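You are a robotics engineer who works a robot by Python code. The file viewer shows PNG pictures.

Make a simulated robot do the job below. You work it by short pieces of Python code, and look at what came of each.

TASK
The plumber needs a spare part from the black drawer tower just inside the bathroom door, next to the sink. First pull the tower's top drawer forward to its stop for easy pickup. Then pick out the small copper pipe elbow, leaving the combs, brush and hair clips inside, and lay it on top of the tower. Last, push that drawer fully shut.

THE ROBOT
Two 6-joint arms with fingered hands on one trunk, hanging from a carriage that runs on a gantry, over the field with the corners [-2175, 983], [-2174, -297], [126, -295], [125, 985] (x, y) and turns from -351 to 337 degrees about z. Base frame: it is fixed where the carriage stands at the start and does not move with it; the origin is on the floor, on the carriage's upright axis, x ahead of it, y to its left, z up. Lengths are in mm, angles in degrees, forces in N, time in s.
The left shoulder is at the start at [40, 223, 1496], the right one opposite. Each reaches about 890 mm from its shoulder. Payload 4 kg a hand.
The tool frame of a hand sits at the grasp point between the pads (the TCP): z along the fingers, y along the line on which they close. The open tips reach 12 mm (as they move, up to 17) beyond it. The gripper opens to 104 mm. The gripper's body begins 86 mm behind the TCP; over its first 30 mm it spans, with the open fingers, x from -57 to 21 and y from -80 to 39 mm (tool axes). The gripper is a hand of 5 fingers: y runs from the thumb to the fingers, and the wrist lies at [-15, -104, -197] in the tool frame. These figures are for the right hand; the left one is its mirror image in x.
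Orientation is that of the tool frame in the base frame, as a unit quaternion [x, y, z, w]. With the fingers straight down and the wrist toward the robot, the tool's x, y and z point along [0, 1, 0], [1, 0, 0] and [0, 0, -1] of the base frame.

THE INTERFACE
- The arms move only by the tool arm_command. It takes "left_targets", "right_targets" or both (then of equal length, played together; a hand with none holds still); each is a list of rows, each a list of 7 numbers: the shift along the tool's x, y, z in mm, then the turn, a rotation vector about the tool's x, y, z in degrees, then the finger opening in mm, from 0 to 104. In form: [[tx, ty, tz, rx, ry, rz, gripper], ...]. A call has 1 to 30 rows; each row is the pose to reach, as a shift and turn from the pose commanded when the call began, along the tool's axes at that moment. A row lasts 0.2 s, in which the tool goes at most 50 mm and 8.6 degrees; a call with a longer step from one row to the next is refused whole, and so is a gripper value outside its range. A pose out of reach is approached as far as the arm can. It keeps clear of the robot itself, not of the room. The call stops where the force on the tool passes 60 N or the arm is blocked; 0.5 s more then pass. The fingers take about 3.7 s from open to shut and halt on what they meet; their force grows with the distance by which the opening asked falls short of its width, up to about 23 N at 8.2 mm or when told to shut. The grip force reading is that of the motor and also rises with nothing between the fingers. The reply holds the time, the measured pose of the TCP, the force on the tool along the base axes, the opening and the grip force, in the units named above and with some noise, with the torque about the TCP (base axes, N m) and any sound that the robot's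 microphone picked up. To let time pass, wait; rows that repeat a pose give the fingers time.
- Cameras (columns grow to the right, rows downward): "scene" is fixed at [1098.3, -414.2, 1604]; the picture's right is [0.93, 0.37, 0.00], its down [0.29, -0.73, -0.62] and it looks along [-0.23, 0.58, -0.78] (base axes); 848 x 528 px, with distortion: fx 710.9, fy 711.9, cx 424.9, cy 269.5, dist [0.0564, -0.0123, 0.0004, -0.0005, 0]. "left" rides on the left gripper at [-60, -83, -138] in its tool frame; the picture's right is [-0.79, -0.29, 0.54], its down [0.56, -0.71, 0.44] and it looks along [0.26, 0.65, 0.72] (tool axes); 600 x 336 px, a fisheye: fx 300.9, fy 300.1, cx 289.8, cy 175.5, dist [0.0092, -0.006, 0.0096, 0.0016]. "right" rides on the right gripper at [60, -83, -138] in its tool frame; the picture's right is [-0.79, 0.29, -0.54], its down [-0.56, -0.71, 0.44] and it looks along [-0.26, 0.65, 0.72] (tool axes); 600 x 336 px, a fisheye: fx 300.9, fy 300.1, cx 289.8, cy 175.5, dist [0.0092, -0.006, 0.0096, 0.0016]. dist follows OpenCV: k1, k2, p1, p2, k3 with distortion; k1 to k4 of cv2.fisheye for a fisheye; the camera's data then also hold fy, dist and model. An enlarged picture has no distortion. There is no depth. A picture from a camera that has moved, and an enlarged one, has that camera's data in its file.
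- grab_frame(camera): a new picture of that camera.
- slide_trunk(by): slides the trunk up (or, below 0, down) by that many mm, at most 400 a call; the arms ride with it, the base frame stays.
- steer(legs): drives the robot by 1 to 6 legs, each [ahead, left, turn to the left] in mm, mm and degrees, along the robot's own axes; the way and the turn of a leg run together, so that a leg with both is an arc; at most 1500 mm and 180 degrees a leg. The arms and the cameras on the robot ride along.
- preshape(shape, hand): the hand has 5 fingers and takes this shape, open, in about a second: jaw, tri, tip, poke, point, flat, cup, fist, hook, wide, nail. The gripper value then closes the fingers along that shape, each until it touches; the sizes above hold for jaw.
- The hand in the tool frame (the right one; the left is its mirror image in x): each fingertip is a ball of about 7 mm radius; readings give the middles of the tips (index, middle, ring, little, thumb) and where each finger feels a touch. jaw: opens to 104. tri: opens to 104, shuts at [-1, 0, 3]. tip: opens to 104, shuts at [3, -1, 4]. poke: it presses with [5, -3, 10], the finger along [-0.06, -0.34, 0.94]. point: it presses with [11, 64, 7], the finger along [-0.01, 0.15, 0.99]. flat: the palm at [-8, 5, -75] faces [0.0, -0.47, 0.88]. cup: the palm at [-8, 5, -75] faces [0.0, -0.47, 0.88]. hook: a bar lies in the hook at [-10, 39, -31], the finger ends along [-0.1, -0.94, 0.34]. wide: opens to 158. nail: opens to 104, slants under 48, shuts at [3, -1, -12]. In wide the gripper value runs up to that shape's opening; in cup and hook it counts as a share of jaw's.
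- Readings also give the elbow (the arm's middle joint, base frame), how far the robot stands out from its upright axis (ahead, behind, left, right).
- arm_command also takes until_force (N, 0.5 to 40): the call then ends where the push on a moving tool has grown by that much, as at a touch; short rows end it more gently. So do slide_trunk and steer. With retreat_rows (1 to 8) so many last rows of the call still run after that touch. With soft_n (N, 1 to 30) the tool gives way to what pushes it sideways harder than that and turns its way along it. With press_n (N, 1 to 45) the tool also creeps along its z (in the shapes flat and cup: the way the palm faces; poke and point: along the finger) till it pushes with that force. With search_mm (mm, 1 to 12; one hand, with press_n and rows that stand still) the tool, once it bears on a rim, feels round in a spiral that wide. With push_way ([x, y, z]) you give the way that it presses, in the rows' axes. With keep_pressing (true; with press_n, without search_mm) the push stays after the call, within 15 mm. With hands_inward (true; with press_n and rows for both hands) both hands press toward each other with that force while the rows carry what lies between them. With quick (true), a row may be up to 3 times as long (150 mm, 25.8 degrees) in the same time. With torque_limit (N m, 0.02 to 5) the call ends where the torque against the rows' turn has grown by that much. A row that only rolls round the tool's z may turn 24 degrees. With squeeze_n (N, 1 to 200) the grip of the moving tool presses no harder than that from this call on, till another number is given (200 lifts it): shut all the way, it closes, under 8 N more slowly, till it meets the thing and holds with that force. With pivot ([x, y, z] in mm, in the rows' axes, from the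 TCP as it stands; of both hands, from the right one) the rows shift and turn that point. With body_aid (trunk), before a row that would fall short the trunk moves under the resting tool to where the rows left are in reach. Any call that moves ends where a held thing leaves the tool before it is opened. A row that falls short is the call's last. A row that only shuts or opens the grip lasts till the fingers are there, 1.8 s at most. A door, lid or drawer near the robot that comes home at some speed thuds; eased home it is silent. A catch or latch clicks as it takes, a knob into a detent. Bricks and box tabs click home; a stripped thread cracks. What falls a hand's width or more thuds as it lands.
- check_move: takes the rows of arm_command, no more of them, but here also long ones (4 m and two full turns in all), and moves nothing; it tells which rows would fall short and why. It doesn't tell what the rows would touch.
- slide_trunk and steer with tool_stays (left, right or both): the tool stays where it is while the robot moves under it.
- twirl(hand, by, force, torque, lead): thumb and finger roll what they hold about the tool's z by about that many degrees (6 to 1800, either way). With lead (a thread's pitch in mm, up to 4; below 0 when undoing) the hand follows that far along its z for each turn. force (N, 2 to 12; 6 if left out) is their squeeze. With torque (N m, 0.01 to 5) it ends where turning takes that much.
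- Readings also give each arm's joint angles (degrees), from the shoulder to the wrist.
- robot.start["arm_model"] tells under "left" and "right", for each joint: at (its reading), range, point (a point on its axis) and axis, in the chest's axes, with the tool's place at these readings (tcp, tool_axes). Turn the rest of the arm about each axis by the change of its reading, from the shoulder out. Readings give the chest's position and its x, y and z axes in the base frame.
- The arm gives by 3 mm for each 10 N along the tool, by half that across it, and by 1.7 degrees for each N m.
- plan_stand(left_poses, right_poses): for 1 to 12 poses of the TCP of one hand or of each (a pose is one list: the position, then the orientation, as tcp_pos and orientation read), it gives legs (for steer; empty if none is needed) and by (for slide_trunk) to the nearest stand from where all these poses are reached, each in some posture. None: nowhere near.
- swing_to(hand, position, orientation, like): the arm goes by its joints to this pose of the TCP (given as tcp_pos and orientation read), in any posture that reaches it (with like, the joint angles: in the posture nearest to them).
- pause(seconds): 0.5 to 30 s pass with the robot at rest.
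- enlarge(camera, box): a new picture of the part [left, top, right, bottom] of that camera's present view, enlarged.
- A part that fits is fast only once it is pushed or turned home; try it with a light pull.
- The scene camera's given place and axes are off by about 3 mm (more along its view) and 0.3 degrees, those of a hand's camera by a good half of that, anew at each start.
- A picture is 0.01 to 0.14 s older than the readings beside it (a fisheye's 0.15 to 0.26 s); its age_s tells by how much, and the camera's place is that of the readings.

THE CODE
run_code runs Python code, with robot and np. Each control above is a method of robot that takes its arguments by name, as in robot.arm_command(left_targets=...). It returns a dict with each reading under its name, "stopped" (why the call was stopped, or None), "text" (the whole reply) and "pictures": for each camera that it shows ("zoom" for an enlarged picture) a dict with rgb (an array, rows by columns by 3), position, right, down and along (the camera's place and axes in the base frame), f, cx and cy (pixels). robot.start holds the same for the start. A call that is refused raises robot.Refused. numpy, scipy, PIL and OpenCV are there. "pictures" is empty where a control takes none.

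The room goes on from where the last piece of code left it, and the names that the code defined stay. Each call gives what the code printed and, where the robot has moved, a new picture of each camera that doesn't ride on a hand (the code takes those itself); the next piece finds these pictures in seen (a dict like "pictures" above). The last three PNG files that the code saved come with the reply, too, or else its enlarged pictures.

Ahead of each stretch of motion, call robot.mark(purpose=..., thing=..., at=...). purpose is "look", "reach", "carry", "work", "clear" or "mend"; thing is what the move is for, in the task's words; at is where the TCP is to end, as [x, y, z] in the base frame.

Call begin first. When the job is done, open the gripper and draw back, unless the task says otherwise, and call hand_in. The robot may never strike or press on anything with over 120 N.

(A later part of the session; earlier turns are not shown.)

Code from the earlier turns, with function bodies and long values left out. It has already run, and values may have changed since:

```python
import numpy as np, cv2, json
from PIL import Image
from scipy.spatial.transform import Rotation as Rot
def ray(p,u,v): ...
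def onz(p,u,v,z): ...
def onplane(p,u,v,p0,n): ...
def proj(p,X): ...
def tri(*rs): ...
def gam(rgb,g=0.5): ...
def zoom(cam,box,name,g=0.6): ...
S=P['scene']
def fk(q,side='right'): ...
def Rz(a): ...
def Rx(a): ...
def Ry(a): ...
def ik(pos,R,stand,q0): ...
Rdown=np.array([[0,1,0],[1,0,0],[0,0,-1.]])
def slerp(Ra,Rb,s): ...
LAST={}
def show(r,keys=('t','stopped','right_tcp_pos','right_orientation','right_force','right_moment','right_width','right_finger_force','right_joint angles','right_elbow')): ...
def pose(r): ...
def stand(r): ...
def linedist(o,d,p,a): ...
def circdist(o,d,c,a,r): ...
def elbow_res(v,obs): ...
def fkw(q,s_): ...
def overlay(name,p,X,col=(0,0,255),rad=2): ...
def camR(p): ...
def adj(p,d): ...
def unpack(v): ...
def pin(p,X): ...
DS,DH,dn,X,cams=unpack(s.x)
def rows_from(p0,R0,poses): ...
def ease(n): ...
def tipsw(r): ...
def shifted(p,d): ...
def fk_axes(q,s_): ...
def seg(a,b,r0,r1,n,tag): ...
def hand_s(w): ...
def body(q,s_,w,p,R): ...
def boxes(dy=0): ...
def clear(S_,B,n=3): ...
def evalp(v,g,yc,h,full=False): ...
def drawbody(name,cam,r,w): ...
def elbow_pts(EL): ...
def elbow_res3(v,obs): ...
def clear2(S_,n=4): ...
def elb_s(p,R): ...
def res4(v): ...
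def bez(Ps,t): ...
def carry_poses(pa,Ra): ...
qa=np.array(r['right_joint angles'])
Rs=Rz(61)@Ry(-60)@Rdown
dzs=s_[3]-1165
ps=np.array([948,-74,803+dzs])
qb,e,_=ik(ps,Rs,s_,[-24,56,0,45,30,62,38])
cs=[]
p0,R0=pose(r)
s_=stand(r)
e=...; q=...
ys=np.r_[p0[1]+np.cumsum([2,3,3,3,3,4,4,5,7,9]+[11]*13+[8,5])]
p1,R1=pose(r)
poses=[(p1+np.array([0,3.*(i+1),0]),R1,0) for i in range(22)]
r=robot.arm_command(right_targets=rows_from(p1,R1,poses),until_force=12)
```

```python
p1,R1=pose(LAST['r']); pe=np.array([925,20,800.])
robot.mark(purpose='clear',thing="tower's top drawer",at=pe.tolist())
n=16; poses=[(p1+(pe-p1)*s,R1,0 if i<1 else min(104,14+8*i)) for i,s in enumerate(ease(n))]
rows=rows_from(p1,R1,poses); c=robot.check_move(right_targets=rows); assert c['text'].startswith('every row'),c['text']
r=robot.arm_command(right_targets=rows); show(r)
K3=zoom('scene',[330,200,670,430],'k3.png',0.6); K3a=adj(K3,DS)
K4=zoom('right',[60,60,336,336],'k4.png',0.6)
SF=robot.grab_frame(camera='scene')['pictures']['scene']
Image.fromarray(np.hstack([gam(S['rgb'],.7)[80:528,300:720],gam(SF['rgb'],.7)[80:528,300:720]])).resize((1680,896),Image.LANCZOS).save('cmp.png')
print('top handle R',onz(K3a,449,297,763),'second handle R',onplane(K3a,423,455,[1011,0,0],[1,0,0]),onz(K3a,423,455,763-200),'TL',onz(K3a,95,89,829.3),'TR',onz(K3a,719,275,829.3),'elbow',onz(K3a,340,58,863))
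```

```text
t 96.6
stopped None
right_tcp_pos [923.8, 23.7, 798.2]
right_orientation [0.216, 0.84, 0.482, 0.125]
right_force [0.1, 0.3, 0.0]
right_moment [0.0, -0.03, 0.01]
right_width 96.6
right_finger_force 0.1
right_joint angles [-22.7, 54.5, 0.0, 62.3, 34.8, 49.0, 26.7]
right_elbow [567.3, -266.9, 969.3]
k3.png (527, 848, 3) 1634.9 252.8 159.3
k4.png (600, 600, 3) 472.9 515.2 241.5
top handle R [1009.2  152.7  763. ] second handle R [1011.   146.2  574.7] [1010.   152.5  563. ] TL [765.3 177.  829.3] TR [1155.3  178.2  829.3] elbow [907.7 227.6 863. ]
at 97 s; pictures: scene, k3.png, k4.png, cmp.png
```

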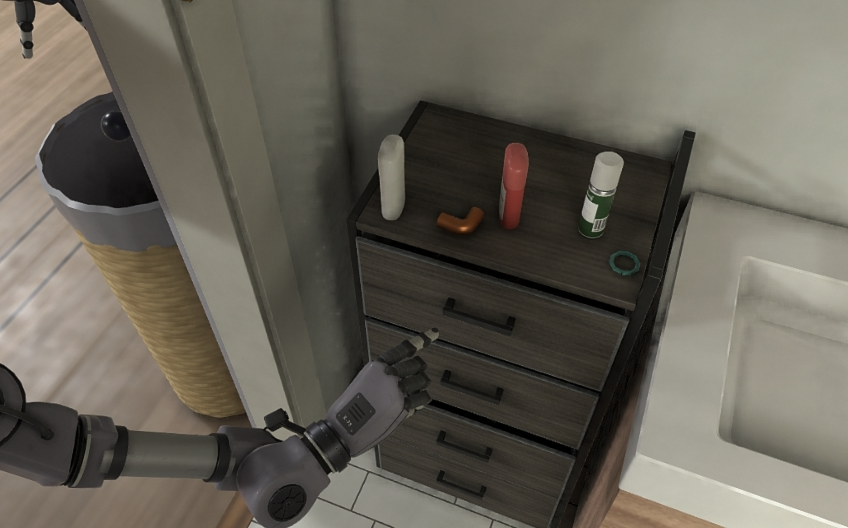

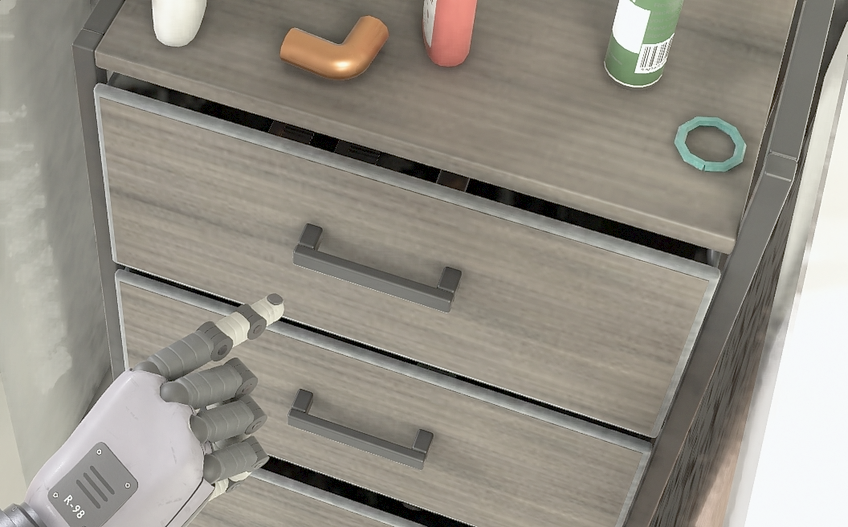

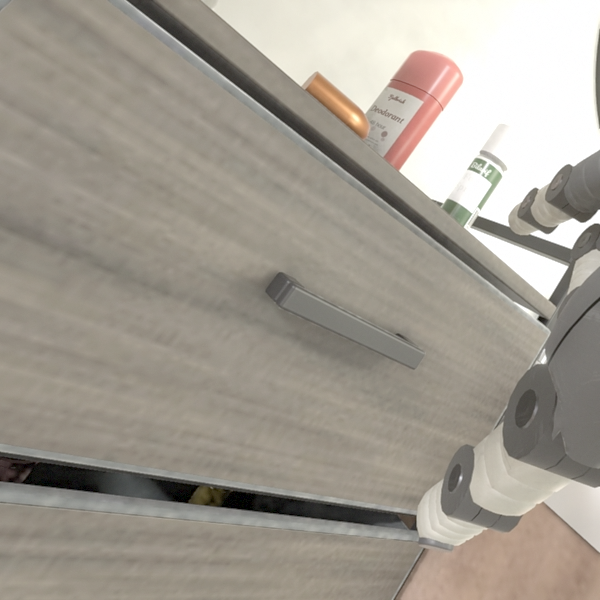

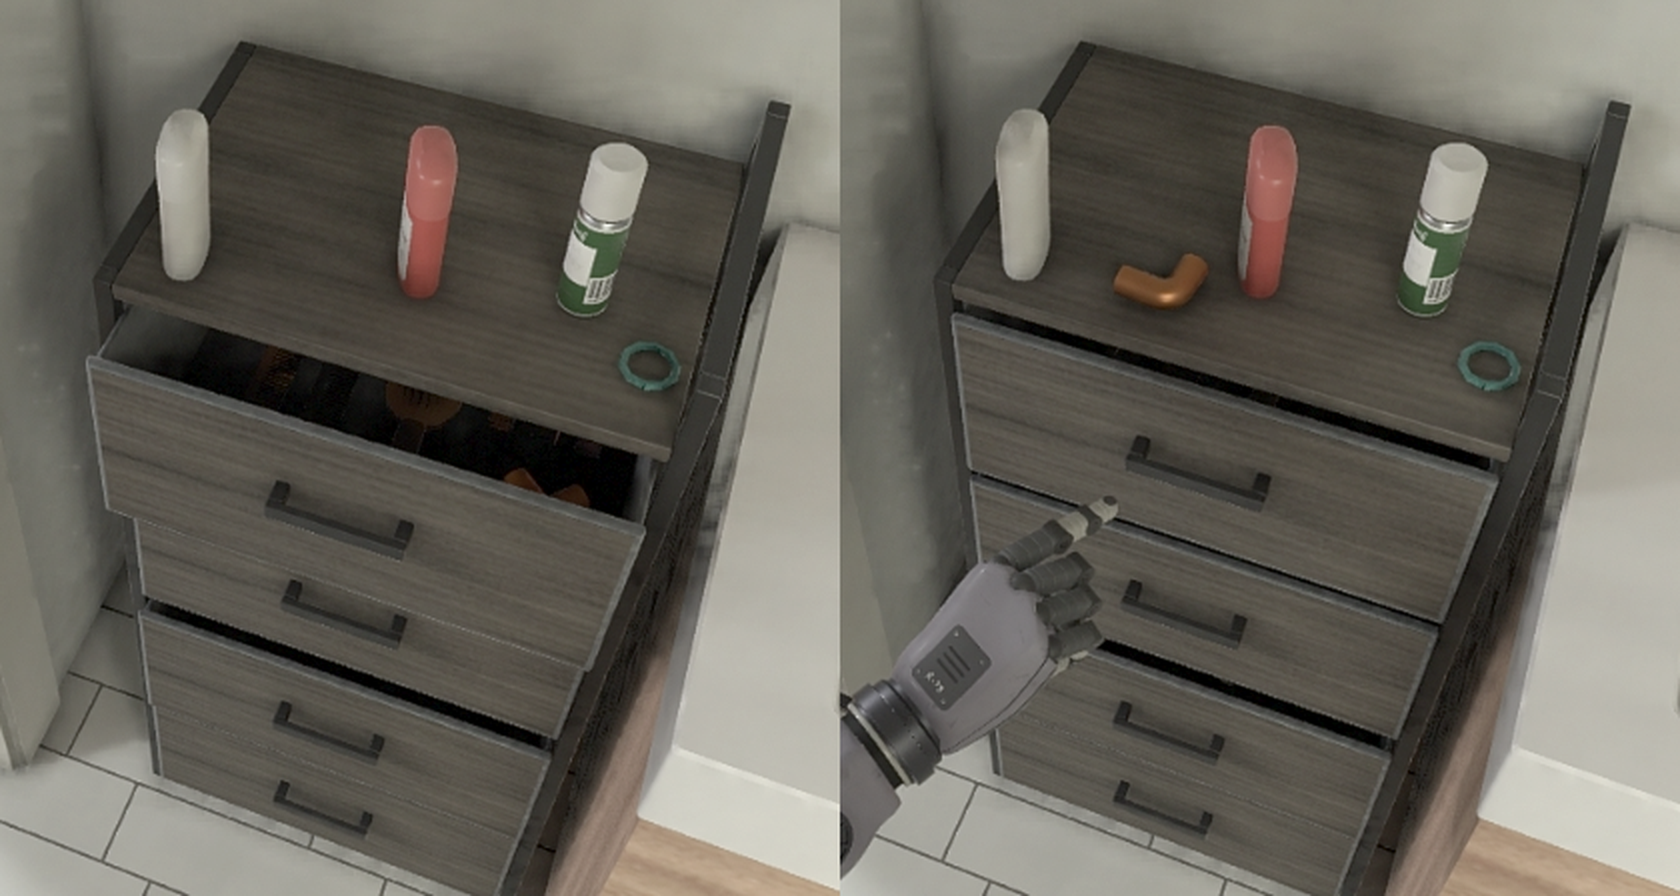

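Request:
hand_in()

```text
Handed in.
```

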